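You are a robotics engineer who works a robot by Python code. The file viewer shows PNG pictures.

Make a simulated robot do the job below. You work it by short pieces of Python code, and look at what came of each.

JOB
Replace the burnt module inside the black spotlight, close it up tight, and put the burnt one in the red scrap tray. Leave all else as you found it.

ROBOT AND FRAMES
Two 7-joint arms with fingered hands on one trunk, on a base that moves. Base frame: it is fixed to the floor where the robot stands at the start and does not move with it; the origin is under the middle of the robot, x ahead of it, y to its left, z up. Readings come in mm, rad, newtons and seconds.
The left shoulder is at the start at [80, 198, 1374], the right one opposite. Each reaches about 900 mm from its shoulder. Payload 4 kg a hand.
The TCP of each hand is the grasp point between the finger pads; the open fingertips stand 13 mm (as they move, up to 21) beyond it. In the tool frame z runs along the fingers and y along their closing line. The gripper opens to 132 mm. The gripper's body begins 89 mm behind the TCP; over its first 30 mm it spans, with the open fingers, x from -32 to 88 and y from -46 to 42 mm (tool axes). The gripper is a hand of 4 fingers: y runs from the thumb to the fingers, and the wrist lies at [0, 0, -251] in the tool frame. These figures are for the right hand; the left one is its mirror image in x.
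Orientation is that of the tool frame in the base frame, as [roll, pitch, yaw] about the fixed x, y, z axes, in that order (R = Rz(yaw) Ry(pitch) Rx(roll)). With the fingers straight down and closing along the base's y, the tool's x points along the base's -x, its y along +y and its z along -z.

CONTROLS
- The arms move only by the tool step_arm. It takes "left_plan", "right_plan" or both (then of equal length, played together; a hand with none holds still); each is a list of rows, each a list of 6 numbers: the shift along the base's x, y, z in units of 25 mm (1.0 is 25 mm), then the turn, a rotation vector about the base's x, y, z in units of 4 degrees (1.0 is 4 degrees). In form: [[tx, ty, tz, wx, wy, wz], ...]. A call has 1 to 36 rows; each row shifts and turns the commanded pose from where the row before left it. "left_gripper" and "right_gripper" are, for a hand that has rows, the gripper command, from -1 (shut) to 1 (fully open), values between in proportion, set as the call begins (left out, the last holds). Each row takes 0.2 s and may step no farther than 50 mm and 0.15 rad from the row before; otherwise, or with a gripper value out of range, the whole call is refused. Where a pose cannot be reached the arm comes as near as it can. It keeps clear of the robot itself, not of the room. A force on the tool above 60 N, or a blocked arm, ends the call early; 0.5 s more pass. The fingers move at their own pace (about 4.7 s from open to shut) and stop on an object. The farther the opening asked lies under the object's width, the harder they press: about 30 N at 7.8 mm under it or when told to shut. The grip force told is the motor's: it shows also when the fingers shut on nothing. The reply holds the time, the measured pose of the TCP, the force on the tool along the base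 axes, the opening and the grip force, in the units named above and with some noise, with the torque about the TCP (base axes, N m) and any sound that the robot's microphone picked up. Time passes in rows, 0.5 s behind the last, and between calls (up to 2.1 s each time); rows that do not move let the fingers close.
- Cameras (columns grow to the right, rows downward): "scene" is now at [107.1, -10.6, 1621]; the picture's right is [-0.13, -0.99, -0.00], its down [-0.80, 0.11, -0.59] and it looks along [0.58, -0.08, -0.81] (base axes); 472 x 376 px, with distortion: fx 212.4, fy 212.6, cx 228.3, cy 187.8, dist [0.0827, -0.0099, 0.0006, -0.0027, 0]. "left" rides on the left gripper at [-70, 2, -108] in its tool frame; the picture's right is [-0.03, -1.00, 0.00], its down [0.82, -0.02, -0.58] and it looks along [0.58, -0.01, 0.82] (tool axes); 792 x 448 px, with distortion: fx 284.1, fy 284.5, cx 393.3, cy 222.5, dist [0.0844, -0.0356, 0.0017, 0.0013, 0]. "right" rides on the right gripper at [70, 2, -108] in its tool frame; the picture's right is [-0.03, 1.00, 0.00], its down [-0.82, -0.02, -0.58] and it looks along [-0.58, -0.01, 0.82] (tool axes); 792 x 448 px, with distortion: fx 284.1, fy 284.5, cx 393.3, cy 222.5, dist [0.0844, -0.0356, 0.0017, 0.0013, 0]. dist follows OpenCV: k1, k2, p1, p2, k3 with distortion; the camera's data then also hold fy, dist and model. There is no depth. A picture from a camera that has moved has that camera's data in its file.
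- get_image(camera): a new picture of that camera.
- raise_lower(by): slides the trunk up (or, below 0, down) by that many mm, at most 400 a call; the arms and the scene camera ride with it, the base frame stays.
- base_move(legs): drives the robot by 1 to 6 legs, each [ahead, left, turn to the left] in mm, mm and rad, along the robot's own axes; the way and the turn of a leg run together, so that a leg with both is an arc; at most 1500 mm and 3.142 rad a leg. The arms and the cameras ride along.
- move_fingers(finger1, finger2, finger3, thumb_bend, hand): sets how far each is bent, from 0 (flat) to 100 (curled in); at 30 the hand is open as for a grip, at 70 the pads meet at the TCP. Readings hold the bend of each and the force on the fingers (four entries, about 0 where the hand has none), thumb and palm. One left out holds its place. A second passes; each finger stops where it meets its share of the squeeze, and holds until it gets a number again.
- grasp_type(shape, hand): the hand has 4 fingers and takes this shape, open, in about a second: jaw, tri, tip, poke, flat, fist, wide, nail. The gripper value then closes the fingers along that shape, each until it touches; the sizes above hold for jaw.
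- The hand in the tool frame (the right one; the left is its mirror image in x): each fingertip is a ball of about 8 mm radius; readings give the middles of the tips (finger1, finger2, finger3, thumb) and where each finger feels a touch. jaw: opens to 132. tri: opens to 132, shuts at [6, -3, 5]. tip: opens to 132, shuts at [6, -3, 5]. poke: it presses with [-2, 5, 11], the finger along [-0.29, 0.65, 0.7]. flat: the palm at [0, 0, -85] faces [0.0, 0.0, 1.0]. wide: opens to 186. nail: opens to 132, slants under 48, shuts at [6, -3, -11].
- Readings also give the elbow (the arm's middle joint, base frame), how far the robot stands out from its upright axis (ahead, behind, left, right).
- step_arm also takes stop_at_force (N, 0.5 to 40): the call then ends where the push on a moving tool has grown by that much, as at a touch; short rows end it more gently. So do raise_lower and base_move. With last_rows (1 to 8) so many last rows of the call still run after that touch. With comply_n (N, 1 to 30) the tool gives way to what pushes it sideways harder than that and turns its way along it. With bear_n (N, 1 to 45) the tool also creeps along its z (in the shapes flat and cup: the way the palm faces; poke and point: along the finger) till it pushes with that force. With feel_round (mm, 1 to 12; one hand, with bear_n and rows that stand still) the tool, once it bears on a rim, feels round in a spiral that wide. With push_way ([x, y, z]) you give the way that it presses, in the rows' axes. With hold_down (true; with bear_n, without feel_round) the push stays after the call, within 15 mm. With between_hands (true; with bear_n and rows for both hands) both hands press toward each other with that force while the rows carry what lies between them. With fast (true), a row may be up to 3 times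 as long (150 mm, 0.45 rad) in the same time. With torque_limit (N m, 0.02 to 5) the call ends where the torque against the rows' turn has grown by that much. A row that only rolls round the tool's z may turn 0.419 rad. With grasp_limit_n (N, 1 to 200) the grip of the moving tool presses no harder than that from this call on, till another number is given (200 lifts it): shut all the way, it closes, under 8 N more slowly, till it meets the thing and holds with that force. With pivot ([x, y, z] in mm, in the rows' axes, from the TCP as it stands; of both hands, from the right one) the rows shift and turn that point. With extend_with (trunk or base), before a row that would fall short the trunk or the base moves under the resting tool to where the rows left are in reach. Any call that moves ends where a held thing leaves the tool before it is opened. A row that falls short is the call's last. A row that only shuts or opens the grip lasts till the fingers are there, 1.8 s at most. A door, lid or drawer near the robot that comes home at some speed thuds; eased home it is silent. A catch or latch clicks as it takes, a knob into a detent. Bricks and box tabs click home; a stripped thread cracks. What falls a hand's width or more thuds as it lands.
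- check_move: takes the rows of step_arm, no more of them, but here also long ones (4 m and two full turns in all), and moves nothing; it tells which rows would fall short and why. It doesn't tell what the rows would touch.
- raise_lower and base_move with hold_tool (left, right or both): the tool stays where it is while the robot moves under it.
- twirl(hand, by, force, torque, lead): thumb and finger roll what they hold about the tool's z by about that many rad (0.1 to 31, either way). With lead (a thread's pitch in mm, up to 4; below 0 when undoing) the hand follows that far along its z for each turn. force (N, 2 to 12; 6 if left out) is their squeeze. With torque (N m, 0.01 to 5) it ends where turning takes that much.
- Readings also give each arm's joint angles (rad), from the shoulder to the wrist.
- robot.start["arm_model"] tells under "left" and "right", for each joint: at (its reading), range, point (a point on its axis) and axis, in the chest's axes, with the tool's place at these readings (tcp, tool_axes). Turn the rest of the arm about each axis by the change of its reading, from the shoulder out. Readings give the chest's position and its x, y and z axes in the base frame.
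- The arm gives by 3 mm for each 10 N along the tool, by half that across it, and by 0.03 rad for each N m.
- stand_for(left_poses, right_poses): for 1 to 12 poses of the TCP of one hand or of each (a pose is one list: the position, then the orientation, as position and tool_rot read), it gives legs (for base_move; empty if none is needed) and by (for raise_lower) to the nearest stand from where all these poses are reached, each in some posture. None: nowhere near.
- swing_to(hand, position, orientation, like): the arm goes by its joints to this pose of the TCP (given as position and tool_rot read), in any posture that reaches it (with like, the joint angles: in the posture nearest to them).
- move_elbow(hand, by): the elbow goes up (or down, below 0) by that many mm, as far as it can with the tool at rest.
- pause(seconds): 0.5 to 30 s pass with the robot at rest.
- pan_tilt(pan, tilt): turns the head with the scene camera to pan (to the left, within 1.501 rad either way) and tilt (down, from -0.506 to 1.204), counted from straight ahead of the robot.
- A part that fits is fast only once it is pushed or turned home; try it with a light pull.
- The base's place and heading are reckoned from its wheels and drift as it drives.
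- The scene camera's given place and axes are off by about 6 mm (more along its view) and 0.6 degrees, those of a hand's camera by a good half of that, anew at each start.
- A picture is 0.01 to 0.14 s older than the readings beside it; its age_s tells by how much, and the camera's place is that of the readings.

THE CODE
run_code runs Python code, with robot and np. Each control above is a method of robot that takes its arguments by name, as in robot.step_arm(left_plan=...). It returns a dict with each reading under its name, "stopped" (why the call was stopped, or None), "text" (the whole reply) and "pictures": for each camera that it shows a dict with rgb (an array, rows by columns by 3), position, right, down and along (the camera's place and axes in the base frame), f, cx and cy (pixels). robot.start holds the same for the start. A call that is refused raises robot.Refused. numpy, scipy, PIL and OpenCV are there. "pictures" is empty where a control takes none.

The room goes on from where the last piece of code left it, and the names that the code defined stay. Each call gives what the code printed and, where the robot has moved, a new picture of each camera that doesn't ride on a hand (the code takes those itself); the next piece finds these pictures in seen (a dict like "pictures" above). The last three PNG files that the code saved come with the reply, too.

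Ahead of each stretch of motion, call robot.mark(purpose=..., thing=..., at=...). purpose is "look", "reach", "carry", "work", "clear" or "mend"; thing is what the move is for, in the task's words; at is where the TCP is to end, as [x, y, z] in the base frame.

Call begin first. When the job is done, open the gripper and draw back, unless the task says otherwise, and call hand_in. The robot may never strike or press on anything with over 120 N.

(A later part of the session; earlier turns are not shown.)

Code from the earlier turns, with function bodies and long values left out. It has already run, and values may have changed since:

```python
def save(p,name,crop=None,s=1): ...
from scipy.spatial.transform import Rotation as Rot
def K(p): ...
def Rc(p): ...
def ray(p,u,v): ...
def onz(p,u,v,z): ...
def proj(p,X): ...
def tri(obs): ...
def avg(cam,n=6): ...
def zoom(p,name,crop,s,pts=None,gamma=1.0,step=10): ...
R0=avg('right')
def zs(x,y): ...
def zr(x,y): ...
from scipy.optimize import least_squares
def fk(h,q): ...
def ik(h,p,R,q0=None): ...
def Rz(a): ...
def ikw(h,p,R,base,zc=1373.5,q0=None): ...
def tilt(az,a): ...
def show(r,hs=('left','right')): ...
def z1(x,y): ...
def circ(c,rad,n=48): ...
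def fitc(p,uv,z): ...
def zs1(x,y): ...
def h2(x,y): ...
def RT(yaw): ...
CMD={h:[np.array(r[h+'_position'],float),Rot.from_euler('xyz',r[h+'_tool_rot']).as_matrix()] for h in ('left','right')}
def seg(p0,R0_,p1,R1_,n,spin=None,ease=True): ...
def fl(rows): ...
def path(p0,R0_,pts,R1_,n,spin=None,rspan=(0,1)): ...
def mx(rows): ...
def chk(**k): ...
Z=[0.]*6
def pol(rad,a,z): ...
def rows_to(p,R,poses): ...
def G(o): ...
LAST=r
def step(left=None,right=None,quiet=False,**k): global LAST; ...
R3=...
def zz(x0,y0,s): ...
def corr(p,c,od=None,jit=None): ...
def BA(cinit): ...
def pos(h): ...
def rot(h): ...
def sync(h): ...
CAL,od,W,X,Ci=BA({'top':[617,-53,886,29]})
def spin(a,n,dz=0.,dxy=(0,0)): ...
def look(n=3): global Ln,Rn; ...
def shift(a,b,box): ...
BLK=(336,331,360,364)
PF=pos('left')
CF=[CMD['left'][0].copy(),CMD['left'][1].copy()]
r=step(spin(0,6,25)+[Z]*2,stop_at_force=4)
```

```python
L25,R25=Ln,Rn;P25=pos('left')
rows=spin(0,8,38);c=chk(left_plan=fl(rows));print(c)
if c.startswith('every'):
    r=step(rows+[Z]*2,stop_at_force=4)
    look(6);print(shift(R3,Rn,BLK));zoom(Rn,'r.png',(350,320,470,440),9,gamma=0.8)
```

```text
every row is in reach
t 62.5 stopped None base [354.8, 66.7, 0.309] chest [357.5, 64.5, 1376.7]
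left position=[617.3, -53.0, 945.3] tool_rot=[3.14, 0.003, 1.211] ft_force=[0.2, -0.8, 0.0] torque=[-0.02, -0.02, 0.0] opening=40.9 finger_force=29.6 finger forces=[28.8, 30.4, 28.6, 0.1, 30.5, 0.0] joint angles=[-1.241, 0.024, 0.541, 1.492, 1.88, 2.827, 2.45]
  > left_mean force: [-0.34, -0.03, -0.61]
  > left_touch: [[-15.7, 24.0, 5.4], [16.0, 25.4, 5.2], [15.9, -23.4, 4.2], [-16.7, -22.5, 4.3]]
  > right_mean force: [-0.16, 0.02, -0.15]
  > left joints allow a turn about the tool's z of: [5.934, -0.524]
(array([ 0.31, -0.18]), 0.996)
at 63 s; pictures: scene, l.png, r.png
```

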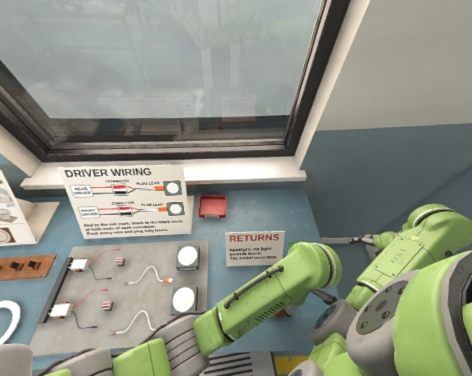

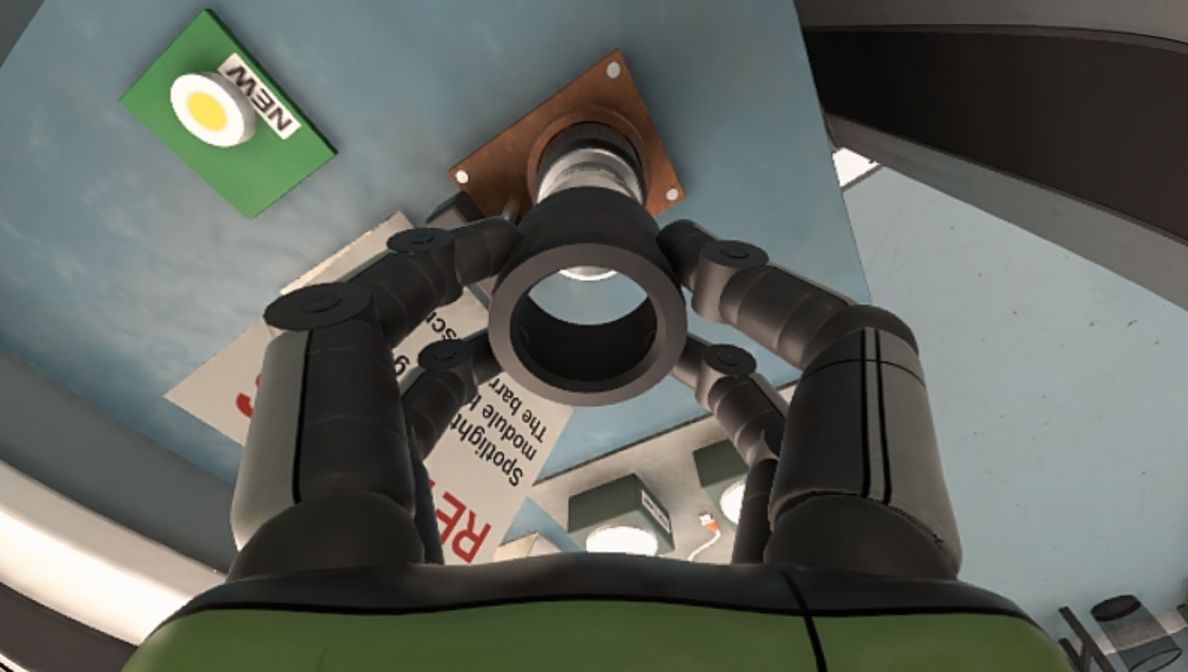

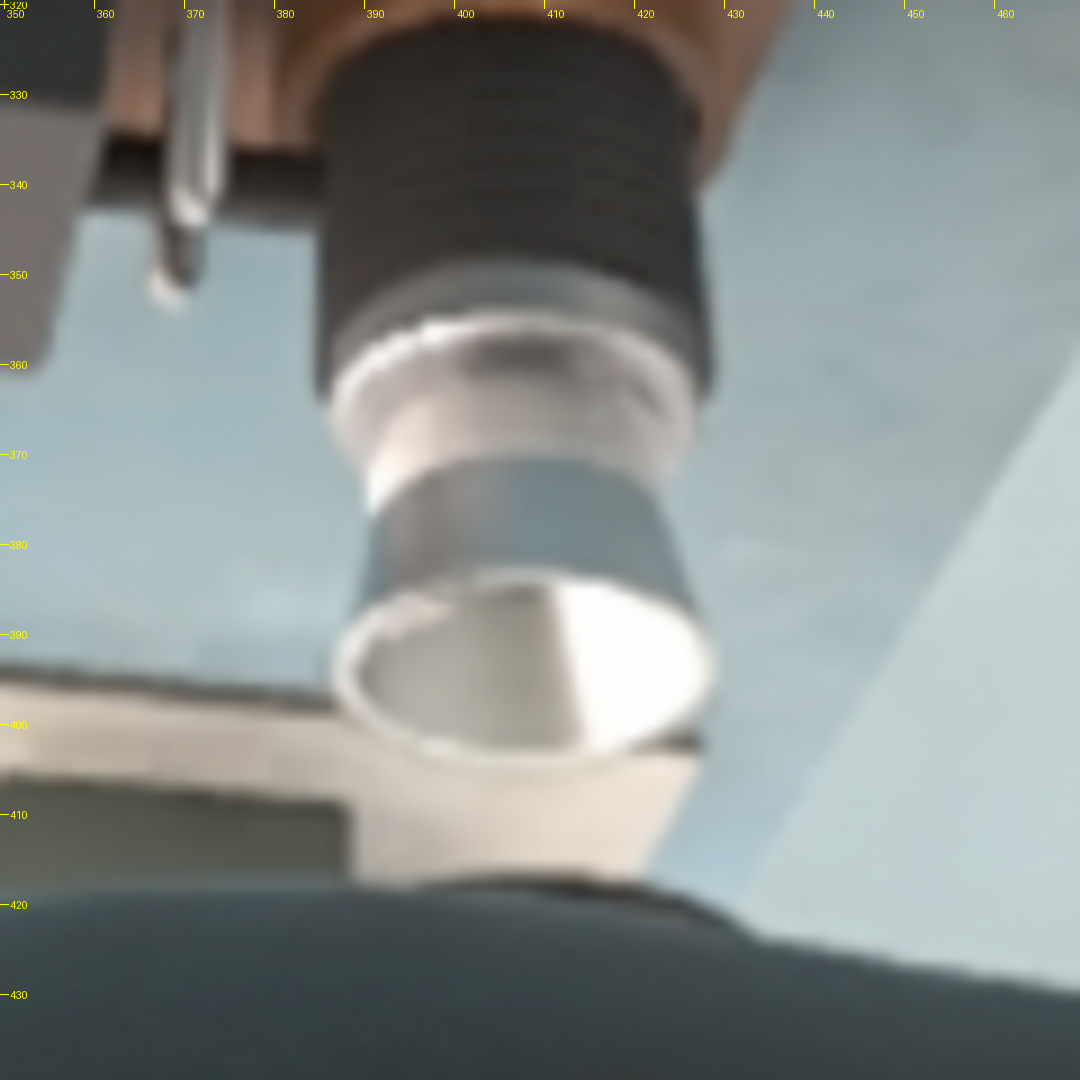

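```python
L63,R63=Ln,Rn;P63=pos('left');Q63=rot('left');J63=LAST['left_joint angles']
q=W['R3'];zc=zz(350,320,9);AX=np.array([617.3,-53.4])
def ring(q,l,r_,near):
    def f(x): return [np.linalg.norm(onz(q,*uv,x[0])[:2]-AX)-x[1] for uv in (l,r_,near)]
    return least_squares(f,[860,24]).x
print('refl top',ring(q,zc(333,665),zc(716,667),zc(525,568)))
print('refl bottom',ring(q,zc(370,530),zc(672,530),zc(525,457)))
print('neck top',ring(q,zc(330,415),zc(698,420),zc(520,312)))
print('body top',ring(q,zc(315,380),zc(716,385),zc(520,255)))
qq=corr(L63,CAL['left'])
print('barrel top in tool', [ (z,fitc(qq,[(u/1.5,v/1.5) for u,v in [(489,325),(688,327),(588,243),(588,406)]],z)) for z in (956,958,960)],P63)
print('barrel bottom',[(z,np.linalg.norm(onz(qq,590/1.5,186/1.5,z)[:2]-P63[:2]).round(1)) for z in (900,905,910,915)])
zoom(L63,'l.png',(290,20,480,280),5,gamma=0.6)
```

```text
refl top [853.371  54.953]
refl bottom [864.697  20.42 ]
neck top [848.554  25.836]
body top [842.387  28.803]
barrel top in tool [(956, (array([618.6, -50.3]), np.float64(29.5), np.float64(0.09))), (958, (array([618.2, -51.6]), np.float64(28.9), np.float64(0.09))), (960, (array([617.7, -52.9]), np.float64(28.4), np.float64(0.09)))] [617.3 -53.  945.3]
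barrel bottom [(900, np.float64(24.7)), (905, np.float64(26.1)), (910, np.float64(27.6)), (915, np.float64(29.0))]
at 63 s; pictures: l.png
```

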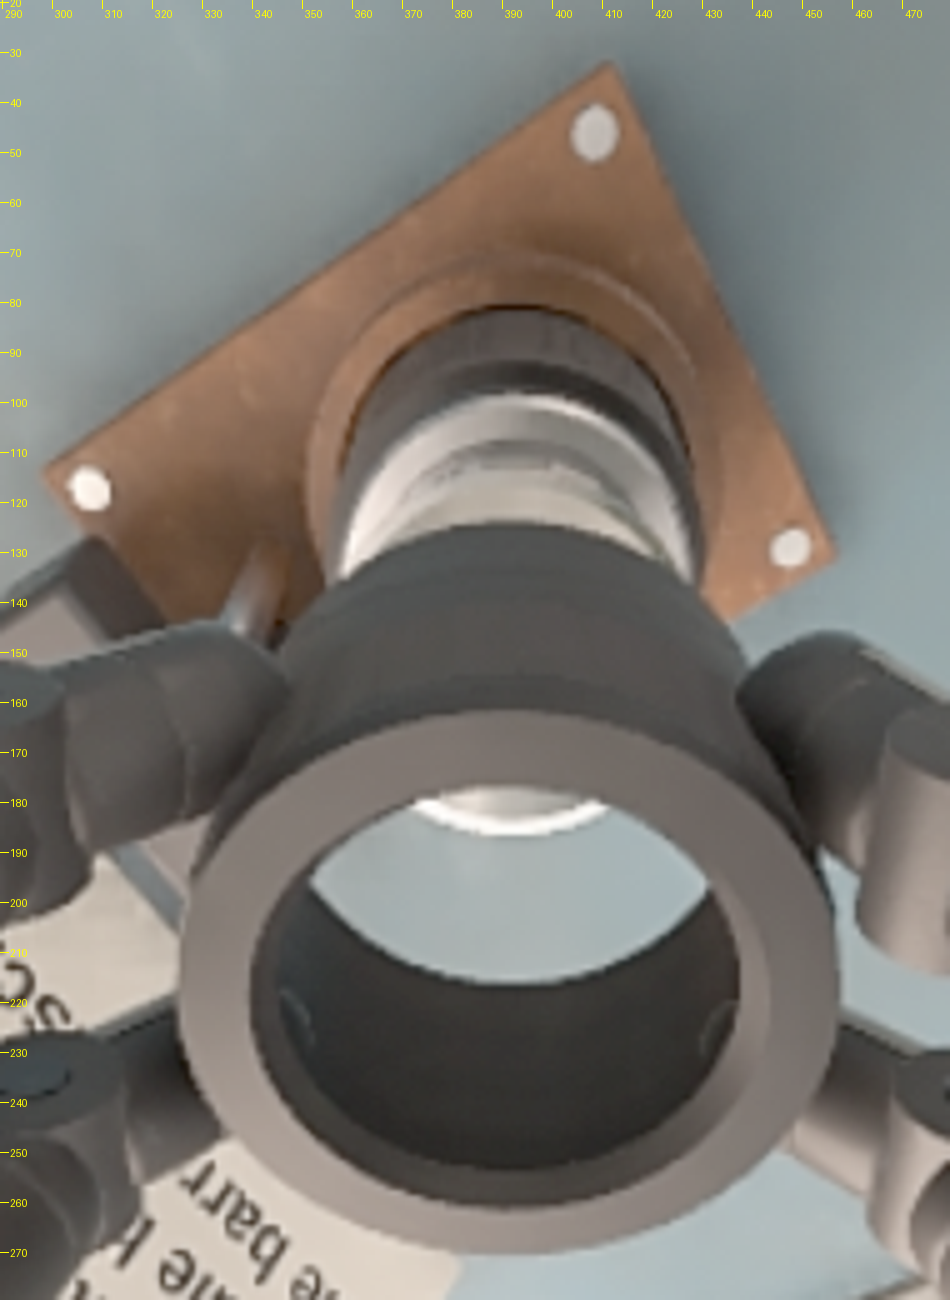

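```python
print(CMD['left'][0],CMD['right'][0],LAST['right_position'],LAST['right_joint angles'])
LP=[615,310,945]
lp=path(*CMD['left'],[LP],CMD['left'][1],14)
for yaw in (2.0,1.0,0.3,-0.5):
    for nm,pts in (('direct',[[617,-53,920]]),('b1',[pol(260,.5,915),pol(190,.15,915),[617,-53,915]]),('b2',[pol(290,.5,915),pol(240,.15,915),[617,-53,915]])):
        rp=[Z]*4+path(*CMD['right'],pts,RT(yaw),22)+fl(seg(pts[-1],RT(yaw),[617,-53,862],RT(yaw),3))
        print(yaw,nm,chk(left_plan=lp+[Z]*15,right_plan=rp)[:200])
```

```text
[616.6 -53.3 944.9] [ 751.2 -312.7  934.4] [751.1, -312.5, 934.4] [1.002, -0.696, 1.431, 1.084, 2.306, 2.295, -1.958]
2.0 direct right hand would fall short: row 18, 19, 20, 21, 22, 23, 24, 25, 26, 27, 28, 29 (row 18: the arm would meet the robot's body; short by 3.0 mm and 0.0 rad; no clear posture reaches the last pose from h
2.0 b1 every row is in reach
2.0 b2 every row is in reach
1.0 direct right hand would fall short: row 19, 20, 21, 22, 23, 24, 25, 26, 27, 28, 29 (row 19: the arm would meet the robot's body; short by 16.0 mm and 0.052 rad; no clear posture reaches the last pose from he
1.0 b1 every row is in reach
1.0 b2 every row is in reach
0.3 direct right hand would fall short: row 19, 20, 21, 22, 23, 24, 25, 26, 27, 28, 29 (row 19: the arm would meet the robot's body; short by 16.0 mm and 0.087 rad; no clear posture reaches the last pose from he
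0.3 b1 every row is in reach
0.3 b2 every row is in reach
-0.5 direct right hand would fall short: row 19, 20, 21, 22, 23, 24, 25, 26, 27, 28, 29 (row 19: the arm would meet the robot's body; short by 16.0 mm and 0.14 rad; no clear posture reaches the last pose from her
-0.5 b1 every row is in reach
-0.5 b2 every row is in reach
at 63 s; pictures: scene
```

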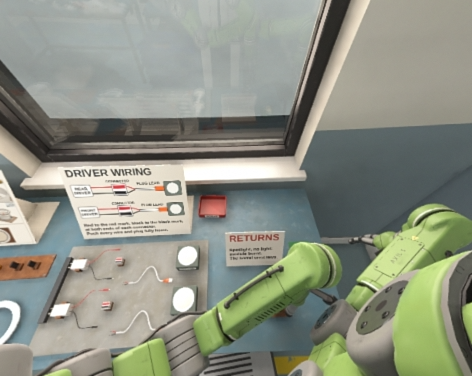

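```python
YR=RT(1.85)
rp=[Z]*4+path(*CMD['right'],[pol(260,.5,922),pol(190,.15,918),[617,-53,912]],YR,18)
c=chk(left_plan=lp+[Z]*8,right_plan=rp);print(mx(lp),mx(rp),c)
if c.startswith('every'):
    robot.mark(purpose='reach',thing='reflector on the burnt module',at=[617,-53,880])
    r=step(lp,rp,right_gripper=G(58))
    RA=avg('right');PA=pos('right');QA=rot('right')
    save(RA,'r.png',None,1.5);q=corr(RA,CAL['right'])
    tips=np.array(r['right_fingertips'])@rot('right').T+pos('right')
    zoom(RA,'z.png',(280,50,510,260),6,pts=np.vstack([proj(q,circ([617.3,-53.4,882],25.3)),proj(q,tips)]))
```

```text
(np.float64(33.6), np.float64(0.0)) (np.float64(25.9), np.float64(0.011)) every row is in reach
t 65.7 stopped stopped in row 11 (right hand): the arm was blocked (upper arm on the robot's body); the commanded pose is now the measured one base [354.8, 66.7, 0.309] chest [356.7, 66.3, 1371.2]
left position=[616.9, 207.3, 945.8] tool_rot=[3.14, 0.007, 1.212] ft_force=[-0.4, 0.3, -1.0] torque=[-0.01, 0.03, 0.01] opening=40.9 finger_force=30.4 finger forces=[28.6, 30.4, 28.5, 0.0, 30.3, 0.0] joint angles=[-0.583, -0.719, 0.977, 1.787, 1.922, 2.791, 1.833]
right position=[749.0, -224.1, 929.1] tool_rot=[3.139, 0.0, -1.186] ft_force=[0.7, 0.4, 0.4] torque=[-0.03, -0.04, -0.02] opening=57.2 finger_force=0.1 finger forces=[0.0, 0.0, 0.0, 0.0, 0.1, 0.1] joint angles=[0.764, -0.716, 1.129, 1.527, 2.131, 2.529, -1.85]
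  > left_touch: [[-16.4, 24.2, 4.8], [15.7, 24.6, 5.0], [16.1, -23.8, 4.5], [-17.2, -23.1, 3.7]]
  > left joints allow a turn about the tool's z of: [5.236, -1.222]
  > right joints allow a turn about the tool's z of: [5.061, 0.0]
  > the right upper arm leant on something, up to 49 N
  > hardest press of base, trunk or arm so far: 49 N
  > stops so far: 1
  > stopped in row 11 (right hand): the arm was blocked (upper arm on the robot's body); the commanded pose is now the measured one
at 66 s; hardest press of base, trunk or arm so far: 49 N; pictures: scene, r.png, z.png
```

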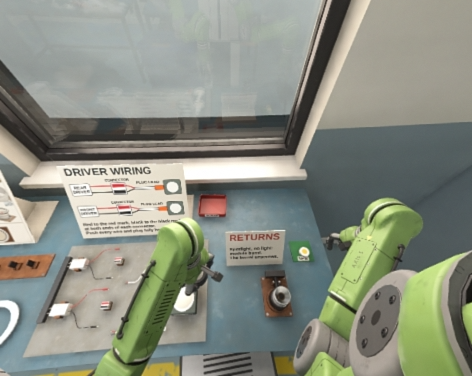

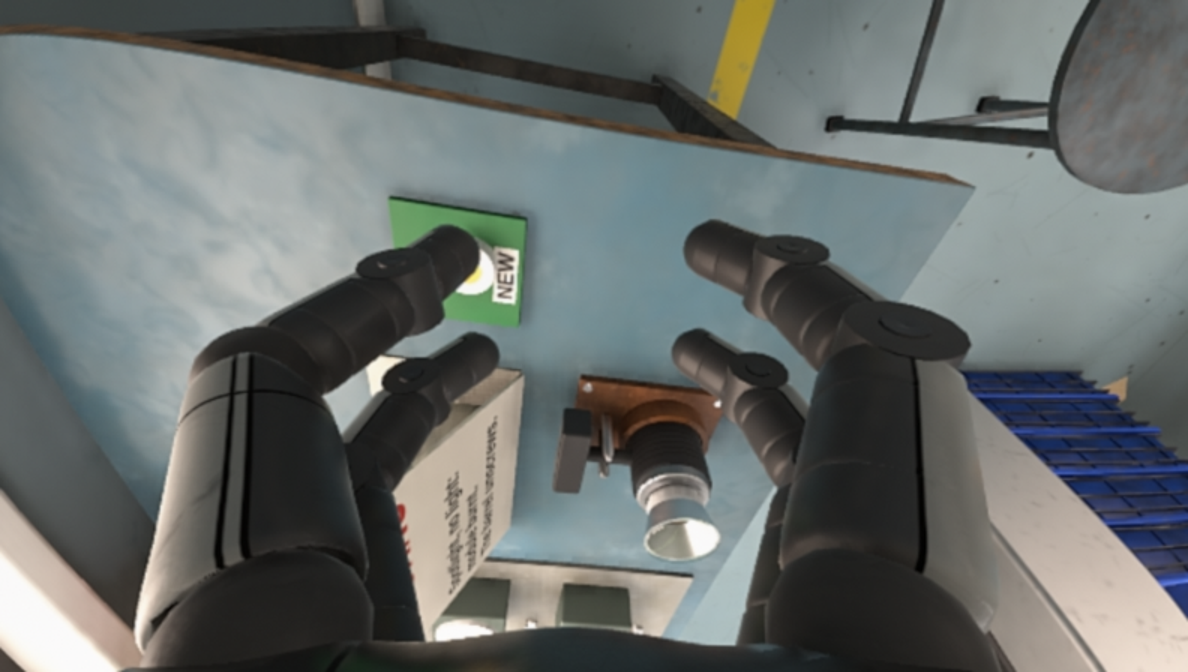

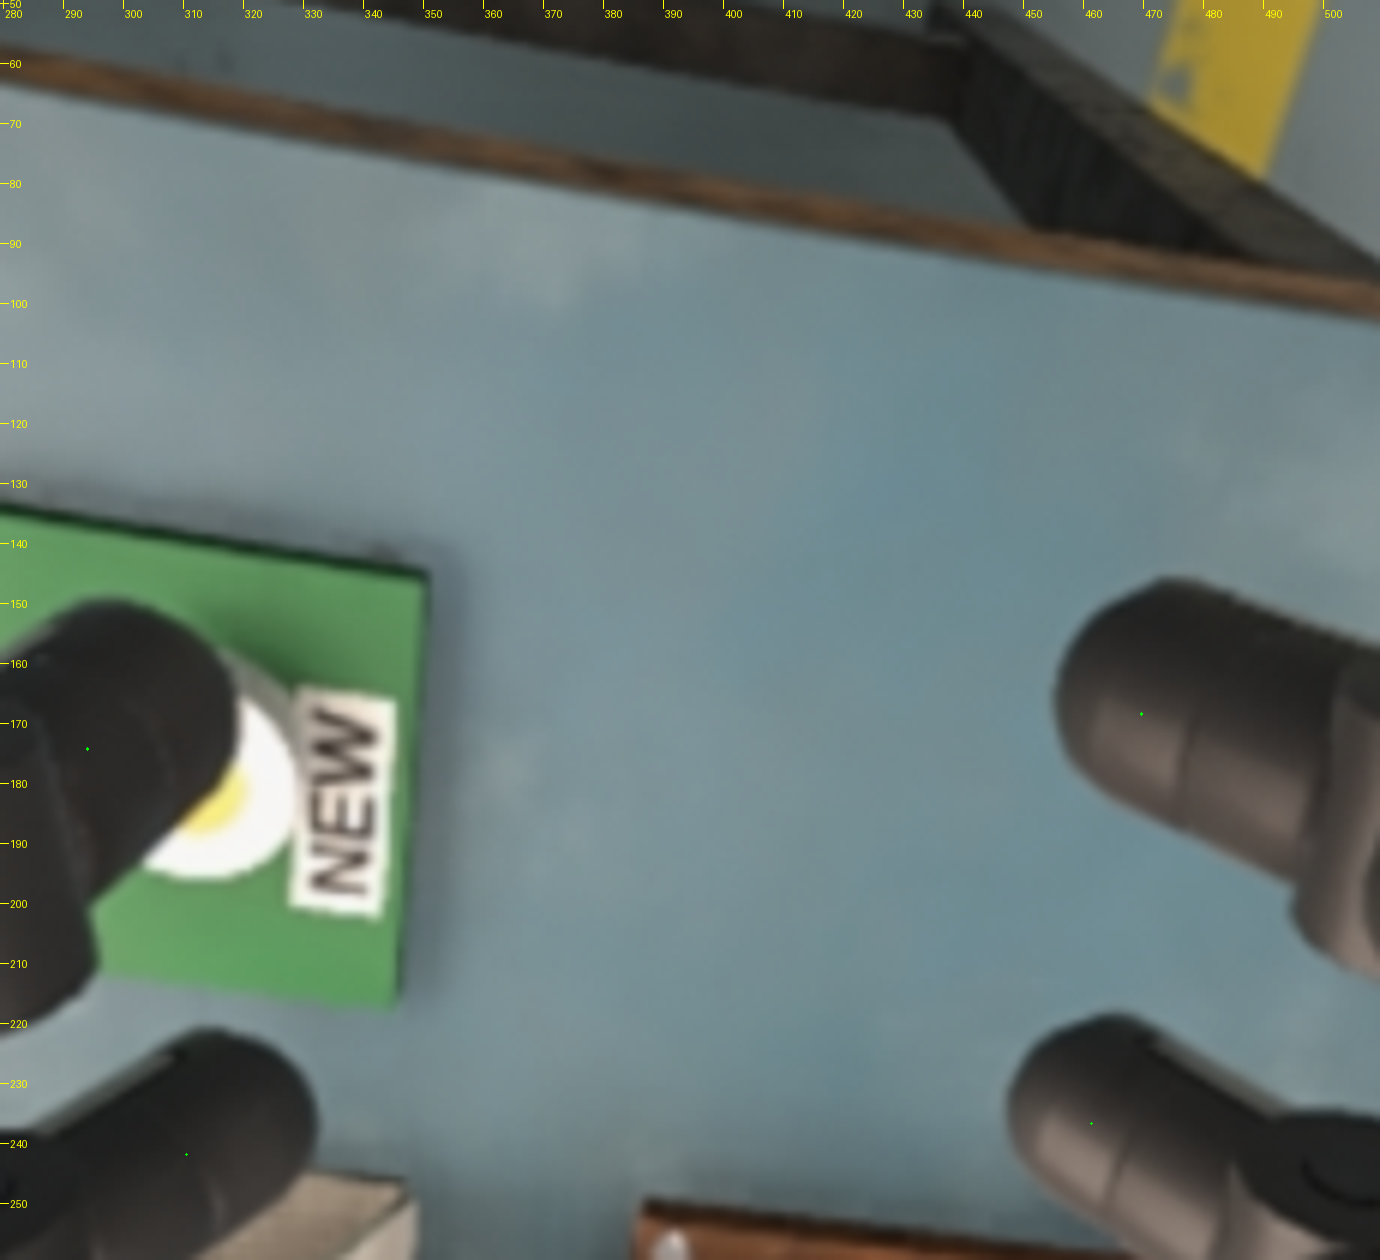

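```python
robot.mark(purpose='mend',thing='room for the right arm at the black spotlight',at=[749,-224,929])
r=robot.base_move(legs=[[-40,-4,-0.23]],hold_tool='both');LAST=r;show(r);sync('left');sync('right')
RB=avg('right');SB=avg('scene');save(RB,'r.png',None,1.5)
```

```text
t 67.5 stopped stopped in leg 1: the robot was blocked (trunk on the other arm, right, 1.24 m up); the commanded pose is now the measured one base [354.8, 66.7, 0.307] chest [356.4, 66.7, 1371.3]
left position=[617.4, 207.8, 947.2] tool_rot=[3.14, 0.007, 1.212] ft_force=[-0.3, 1.0, -1.1] torque=[0.02, 0.02, 0.0] opening=40.8 finger_force=30.6 finger forces=[28.5, 30.6, 28.5, 0.1, 30.3, 0.1] joint angles=[-0.585, -0.724, 0.984, 1.785, 1.916, 2.794, 1.831]
right position=[748.6, -224.2, 928.6] tool_rot=[3.134, 0.002, -1.19] ft_force=[0.6, -1.0, 0.3] torque=[0.02, 0.01, 0.01] opening=57.2 finger_force=0.0 finger forces=[0.0, 0.0, 0.0, 0.0, 0.1, 0.0] joint angles=[0.764, -0.714, 1.127, 1.524, 2.131, 2.531, -1.847]
  > left_touch: [[-16.4, 24.2, 4.7], [16.0, 25.0, 5.5], [15.9, -23.9, 3.0], [-16.3, -23.6, 3.6]]
  > the right upper arm leant on something, up to 56 N
  > hardest press of base, trunk or arm so far: 52 N
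  > stops so far: 2
  > stopped in leg 1: the robot was blocked (trunk on the other arm, right, 1.24 m up); the commanded pose is now the measured one
at 68 s; hardest press of base, trunk or arm so far: 52 N; pictures: scene, r.png
```

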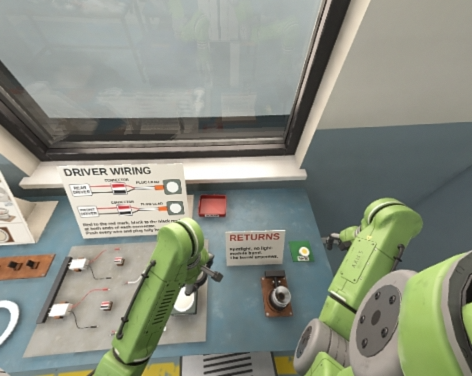

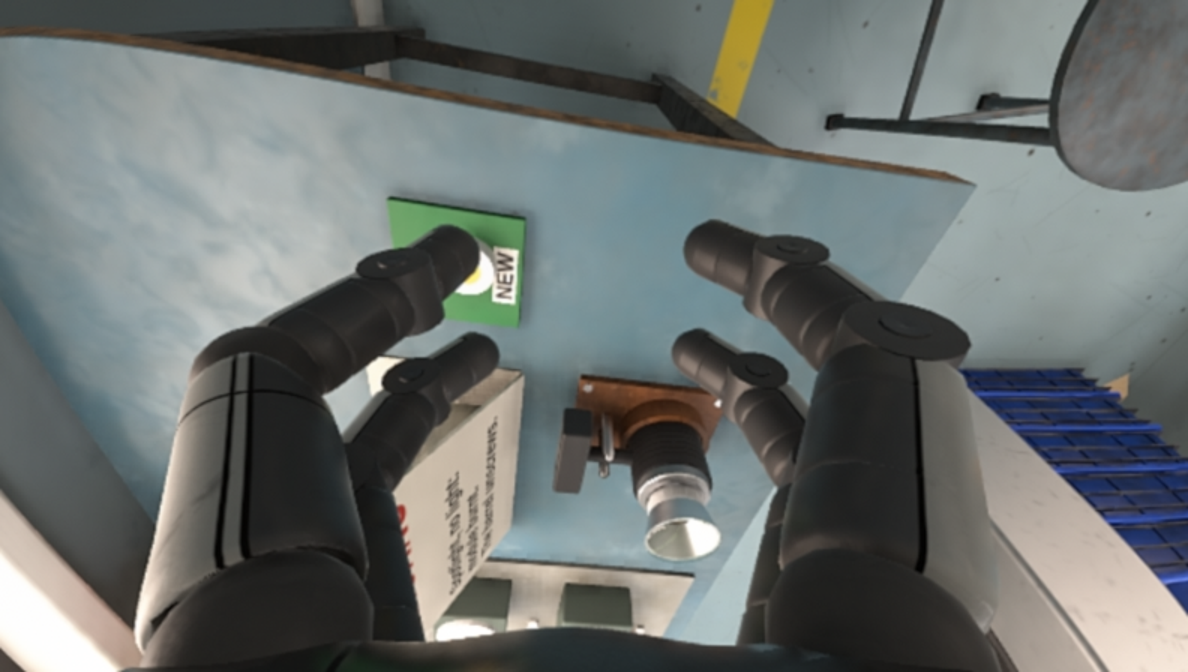

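```python
tg=pos('right')+[54,-26,-8]
rp=path(*CMD['right'],[tg],CMD['right'][1],4);print(chk(right_plan=rp))
robot.mark(purpose='mend',thing='right upper arm off the trunk',at=[float(x) for x in tg])
r=step(None,rp)
```

```text
every row is in reach
t 68.8 stopped None base [354.8, 66.7, 0.307] chest [357.0, 66.4, 1371.3]
right position=[803.8, -251.9, 921.2] tool_rot=[3.136, 0.005, -1.189] ft_force=[-1.1, -0.1, -0.5] torque=[-0.04, -0.01, 0.02] opening=57.2 finger_force=0.0 finger forces=[0.0, 0.0, 0.1, 0.0, 0.0, 0.1] joint angles=[0.764, -0.457, 1.065, 1.312, 2.157, 2.498, -1.82]
  > left_touch: [[-16.4, 23.7, 5.2], [15.6, 24.2, 4.4], [15.6, -23.6, 3.8], [-16.1, -22.5, 4.2]]
  > right joints allow a turn about the tool's z of: [5.061, -1.396]
  > the right upper arm leant on something, up to 11 N
  > hardest press of base, trunk or arm so far: 52 N
  > stops so far: 2
at 69 s; hardest press of base, trunk or arm so far: 52 N; pictures: scene
```

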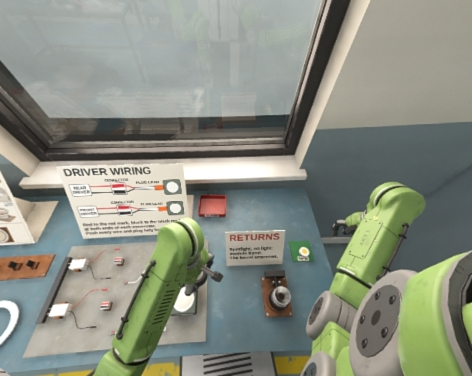

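```python
RB=avg('right');LB=avg('left')
robot.mark(purpose='mend',thing='room for the right arm at the black spotlight',at=[804,-252,921])
r=robot.base_move(legs=[[-40,-4,-0.23]],hold_tool='both');LAST=r;show(r);sync('left');sync('right')
RC=avg('right');SC=avg('scene');LC=avg('left');save(RC,'r.png',None,1.5);save(LC,'l.png',None,1.5)
```

```text
t 72.0 stopped None base [316.9, 52.8, 0.077] chest [317.9, 54.7, 1370.6]
left position=[617.9, 207.8, 947.2] tool_rot=[3.135, 0.004, 1.212] ft_force=[0.2, -0.3, -0.8] torque=[0.0, 0.01, -0.05] opening=40.8 finger_force=29.9 finger forces=[28.3, 31.1, 29.6, 0.0, 31.5, 0.1] joint angles=[-0.284, -0.77, 0.967, 1.847, 1.925, 2.779, 1.775]
right position=[803.7, -252.8, 920.0] tool_rot=[3.138, 0.003, -1.193] ft_force=[0.0, -0.2, -1.0] torque=[-0.01, 0.02, 0.03] opening=57.3 finger_force=0.0 finger forces=[0.1, 0.1, 0.0, 0.0, 0.0, 0.0] joint angles=[0.363, -0.188, 0.934, 1.161, 2.189, 2.457, -1.618]
  > left_touch: [[-15.6, 24.3, 5.1], [15.4, 25.0, 4.4], [16.9, -24.0, 4.0], [-16.3, -23.3, 4.0]]
  > hardest press of base, trunk or arm so far: 52 N
  > stops so far: 2
at 72 s; hardest press of base, trunk or arm so far: 52 N; pictures: scene, r.png, l.png
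```

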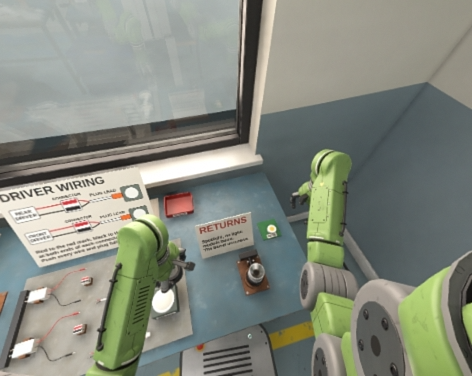

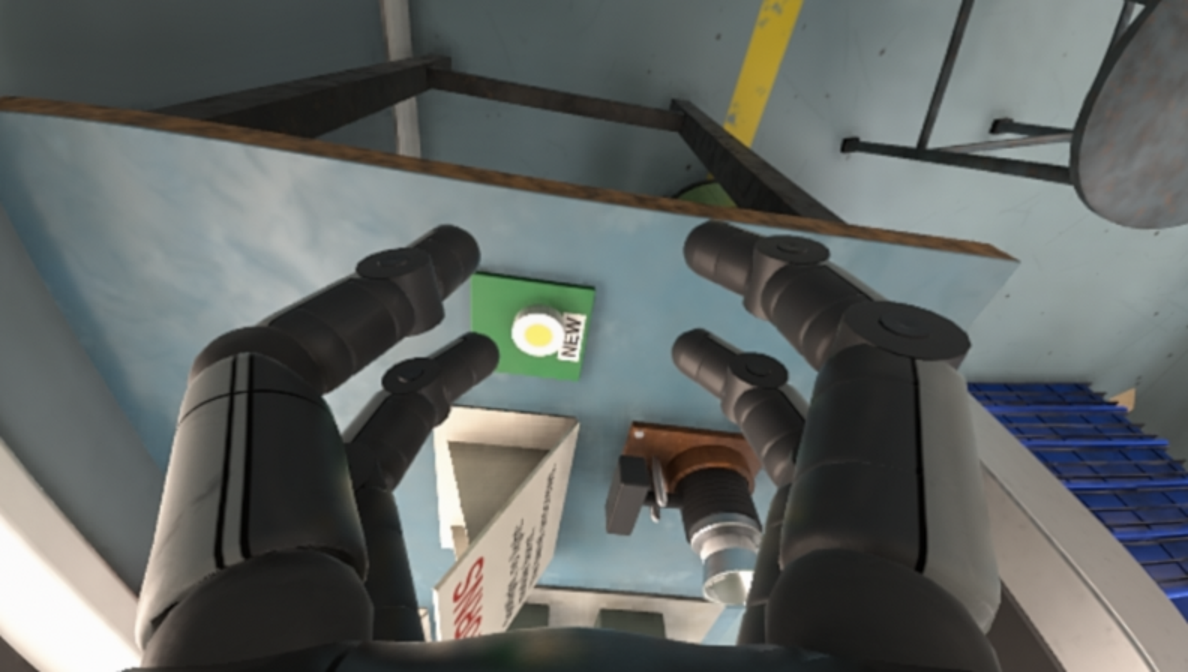

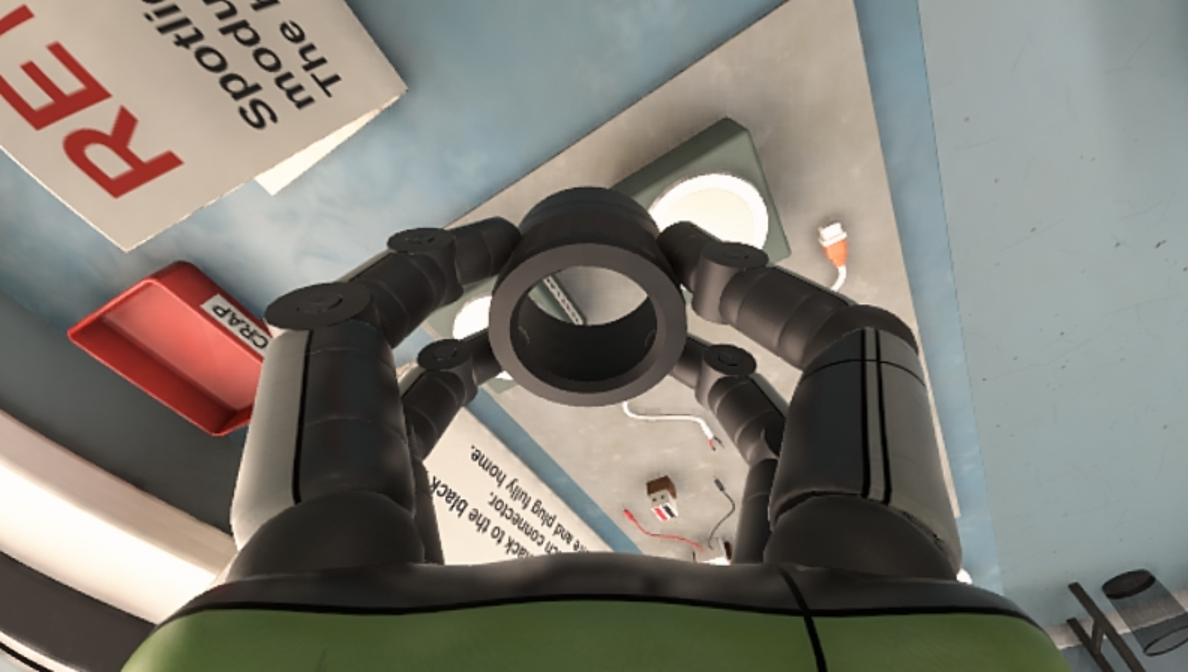

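```python
print(shift(RB,RC,(338,200,395,245)),shift(RB,RC,(402,280,500,360)),RB['position'],RC['position'])
for p in (RB,RC): print(proj(corr(p,CAL['right']),[X['spare'],X['sBR']]))
SH=np.array([317.9,54.7,0])+Rz(.077)@np.array([79,-197.3,0]);base=(317.9,54.7,.077)
lp=path(*CMD['left'],[[615,265,947]],CMD['left'][1],6)
rp=path(*CMD['right'],[[725,-125,922],[617,-53,912]],YR,16)
c=chk(left_plan=lp+[Z]*10,right_plan=rp);print(mx(lp),mx(rp),c)
def rview(circs=(),crop=(280,50,510,260),s=6,gamma=1.0,n=5):
    global Rn,qn
    Rn=avg('right',n);qn=corr(Rn,CAL['right'])
    tips=np.array(LAST['right_fingertips'])@rot('right').T+pos('right')
    save(Rn,'r.png',None,1)
    zoom(Rn,'z.png',crop,s,gamma=gamma,pts=np.vstack([proj(qn,circ(c[:3],c[3])) for c in circs]+[proj(qn,tips)]))
if c.startswith('every'):
    robot.mark(purpose='reach',thing='reflector on the burnt module',at=[617,-53,880])
    r=step(lp,rp)
    rview([[617.3,-53.4,882,25.3]]);RA=Rn;PA=pos('right');QA=rot('right')
```

```text
(array([ 0.25, -0.11]), 0.996) (array([0.39, 0.84]), 0.992) [ 828.5 -318.5 1029.8] [ 828.1 -317.8 1030.3]
[[357.826 223.926]
 [424.407 288.675]]
[[358.696 222.981]
 [424.988 288.297]]
(np.float64(12.1), np.float64(0.0)) (np.float64(21.7), np.float64(0.008)) every row is in reach
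t 76.4 stopped None base [316.9, 52.8, 0.077] chest [315.8, 54.8, 1373.6]
left position=[615.2, 264.5, 947.6] tool_rot=[3.135, 0.004, 1.212] ft_force=[-0.4, -1.6, -0.5] torque=[0.03, -0.02, 0.0] opening=40.8 finger_force=29.6 finger forces=[28.8, 31.3, 30.6, 0.0, 31.1, 0.1] joint angles=[-0.047, -0.829, 1.007, 1.834, 2.011, 2.686, 1.62]
right position=[617.0, -52.5, 912.1] tool_rot=[3.14, -0.002, -1.289] ft_force=[0.1, -0.5, -0.3] torque=[-0.01, -0.01, -0.02] opening=57.3 finger_force=0.0 finger forces=[0.0, 0.0, 0.0, 0.0, 0.0, 0.0] joint angles=[-0.312, -0.766, 0.789, 1.922, 2.129, 2.534, -0.906]
  > left_touch: [[-16.5, 23.7, 4.5], [15.8, 24.6, 4.4], [15.8, -24.3, 3.9], [-16.7, -23.5, 4.1]]
  > left joints allow a turn about the tool's z of: [4.887, -1.396]
  > right joints allow a turn about the tool's z of: [4.189, -2.269]
  > hardest press of base, trunk or arm so far: 52 N
  > stops so far: 2
at 76 s; hardest press of base, trunk or arm so far: 52 N; pictures: scene, r.png, z.png
```

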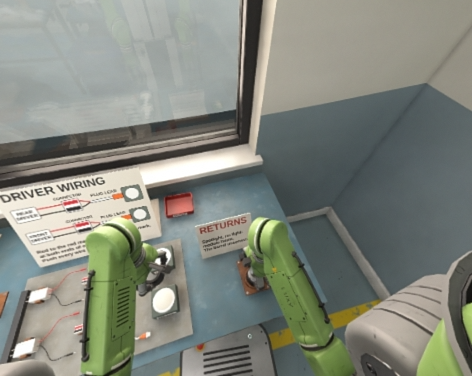

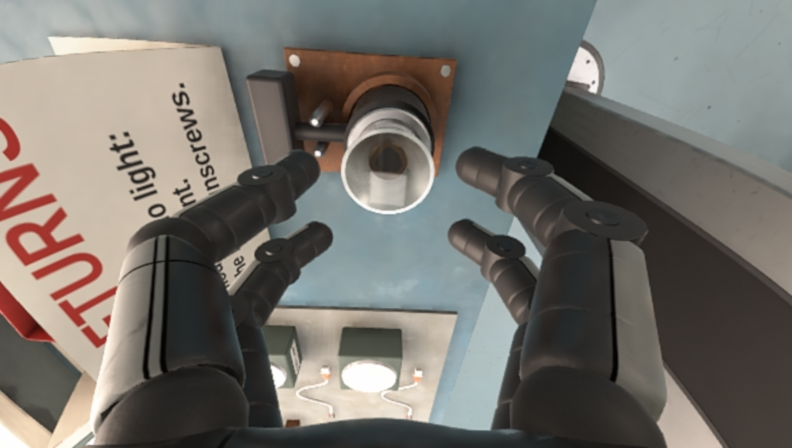

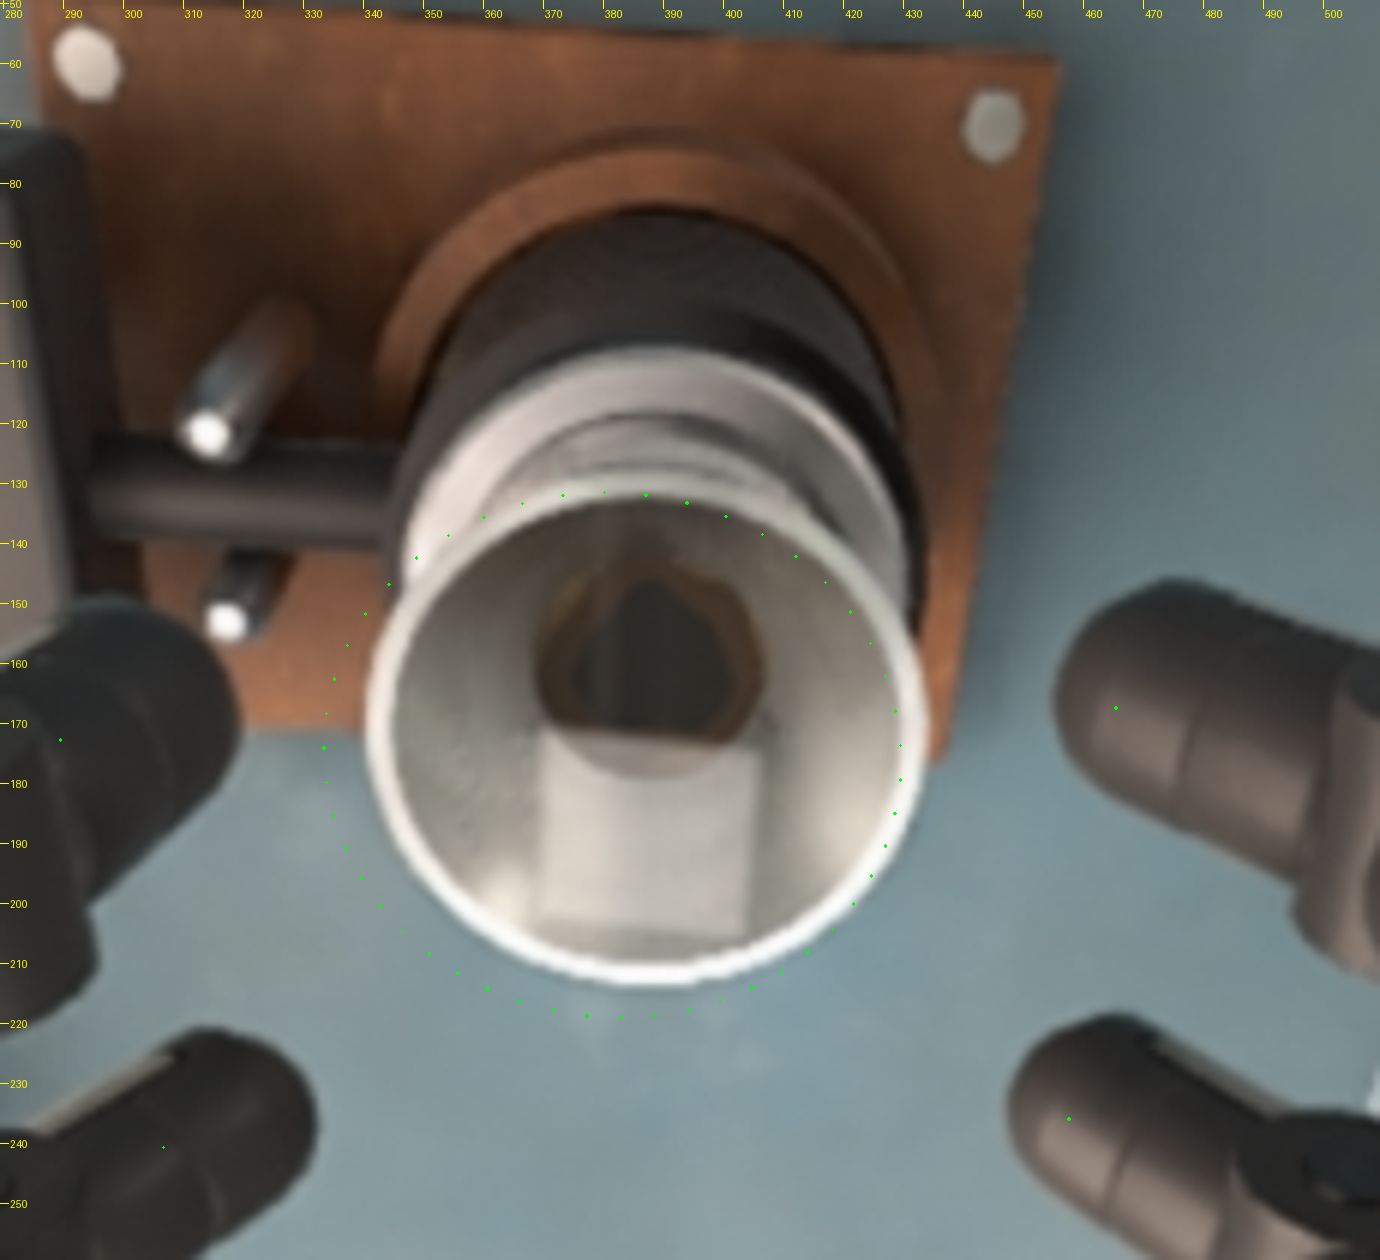

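```python
def totool(p,P_,Q_):
    q=dict(p);q['position']=Q_.T@(p['position']-P_)
    for k in('right','down','along'):q[k]=Q_.T@p[k]
    return q
s0=robot.start
T0=totool(R0,np.array(s0['right_position']),Rot.from_euler('xyz',s0['right_tool_rot']).as_matrix());T1=totool(RA,PA,QA)
print(T0['position'],T1['position'],Rc(T0).round(4),Rc(T1).round(4))
TN=dict(T0);TN['position']=np.array([70,2,-108.])
tipsT=np.array([[18,36.65,5.3],[-18,36.65,5.3],[-18,-36.65,5.3],[18,-36.65,5.3]]);print(LAST['right_fingertips'])
obs=np.array([(474.5,166.5),(463.7,234.7),(316.2,237),(300,169.5)])
print('nom',proj(TN,tipsT)-obs);print('cal',proj(corr(TN,CAL['right']),tipsT)-obs)
s=least_squares(lambda c:(proj(corr(TN,np.r_[c,CAL['right'][3:]]),tipsT)-obs).ravel(),[0,0,0]);print(s.x,s.fun)
CT=np.r_[s.x,CAL['right'][3:]];TR=corr(TN,CT)
zA=zz(280,50,6)
rimA=[zA(*a) for a in [(366,720),(928,735),(648,986),(648,471),(450,910),(845,912),(450,547),(845,550)]]
for z in (878,880,882,884):
    print(z,fitc(TR,rimA,PA[2]-z),fitc(corr(RA,CT),rimA,z))
print('screws',onz(corr(RA,CT),*zA(87,64),786.5),onz(corr(RA,CT),*zA(994,126),786.5),X['sBR'],X['sFR'])
```

```text
[  71.201    1.922 -108.599] [  70.256    4.938 -108.952] [[-0.024 -0.817 -0.577]
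 [ 1.    -0.02  -0.014]
 [-0.    -0.577  0.817]] [[-0.025 -0.816 -0.577]
 [ 1.    -0.019 -0.017]
 [ 0.002 -0.578  0.816]]
[[18.3, 36.7, 5.1], [-17.9, 37.3, 4.8], [-18.6, -37.3, 4.2], [17.7, -37.3, 4.9]]
nom [[ 3.201  0.53 ]
 [ 3.192 -0.526]
 [ 4.608 -0.056]
 [ 6.27   1.425]]
cal [[-2.539  1.873]
 [-1.966  1.69 ]
 [-3.302  2.318]
 [-3.392  2.757]]
[ 1.653 -0.449  1.938] [-0.026 -0.306  0.194 -0.487 -0.36   0.124  0.16   0.615]
878 (array([ 0.8, -0.9]), np.float64(25.1), np.float64(0.09)) (array([615.6, -53.5]), np.float64(25.2), np.float64(0.09))
880 (array([ 1.8, -0.8]), np.float64(24.7), np.float64(0.09)) (array([615.8, -54.5]), np.float64(24.9), np.float64(0.09))
882 (array([ 2.8, -0.7]), np.float64(24.3), np.float64(0.09)) (array([616. , -55.4]), np.float64(24.5), np.float64(0.09))
884 (array([ 3.7, -0.7]), np.float64(24.0), np.float64(0.08)) (array([616.2, -56.4]), np.float64(24.2), np.float64(0.09))
screws [690.863 -78.423 786.5  ] [585.938 -99.806 786.5  ] [691.755 -76.37  786.517] [587.465 -98.031 786.528]
at 76 s; hardest press of base, trunk or arm so far: 52 N; pictures: none, as the robot has not moved
```

```python
def tcp_from(p):
    Q_=Rc(p)@np.linalg.inv(Rc(TN));return p['position']-Q_@np.array([70,2,-108.]),Q_
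print(tcp_from(RA)[0],CMD['right'][0])
def tview(circs=(),crop=(280,90,510,290),s=6,gamma=1.0,n=5,extra=None):
    global Rn,Pn,Qn
    Rn=avg('right',n);Pn,Qn=tcp_from(Rn);print('tcp by camera',Pn,Rot.from_matrix(Qn).as_euler('xyz'),'cmd',CMD['right'][0])
    save(Rn,'r.png',None,1)
    zoom(Rn,'z.png',crop,s,gamma=gamma,pts=np.vstack([proj(TR,circ(c[:3],c[3])) for c in circs]+[proj(TR,LAST['right_fingertips'])]))
d=YR@np.array([2,-.8,32.])
r=step(None,path(*CMD['right'],[CMD['right'][0]+d],YR,6))
tview([[0,0,-1,24.6]])
```

```text
[614.589 -53.41  913.089] [617. -53. 912.]
t 78.1 stopped None base [316.9, 52.8, 0.077] chest [315.9, 54.8, 1373.6]
right position=[618.1, -54.2, 879.9] tool_rot=[3.14, -0.002, -1.289] ft_force=[0.3, 0.7, -0.4] torque=[0.0, 0.0, 0.02] opening=57.3 finger_force=0.2 finger forces=[0.1, 0.0, 0.1, 0.1, 0.0, 0.1] joint angles=[-0.3, -0.7, 0.651, 1.918, 2.243, 2.382, -0.803]
  > left_touch: [[-16.1, 24.5, 4.1], [15.8, 24.6, 4.9], [16.0, -24.3, 4.1], [-16.0, -22.8, 4.3]]
  > right joints allow a turn about the tool's z of: [4.014, -2.443]
  > hardest press of base, trunk or arm so far: 52 N
  > stops so far: 2
tcp by camera [618.001 -54.733 881.214] [-3.141 -0.001 -1.289] cmd [618.32  -54.702 880.   ]
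at 78 s; hardest press of base, trunk or arm so far: 52 N; pictures: scene, r.png, z.png
```

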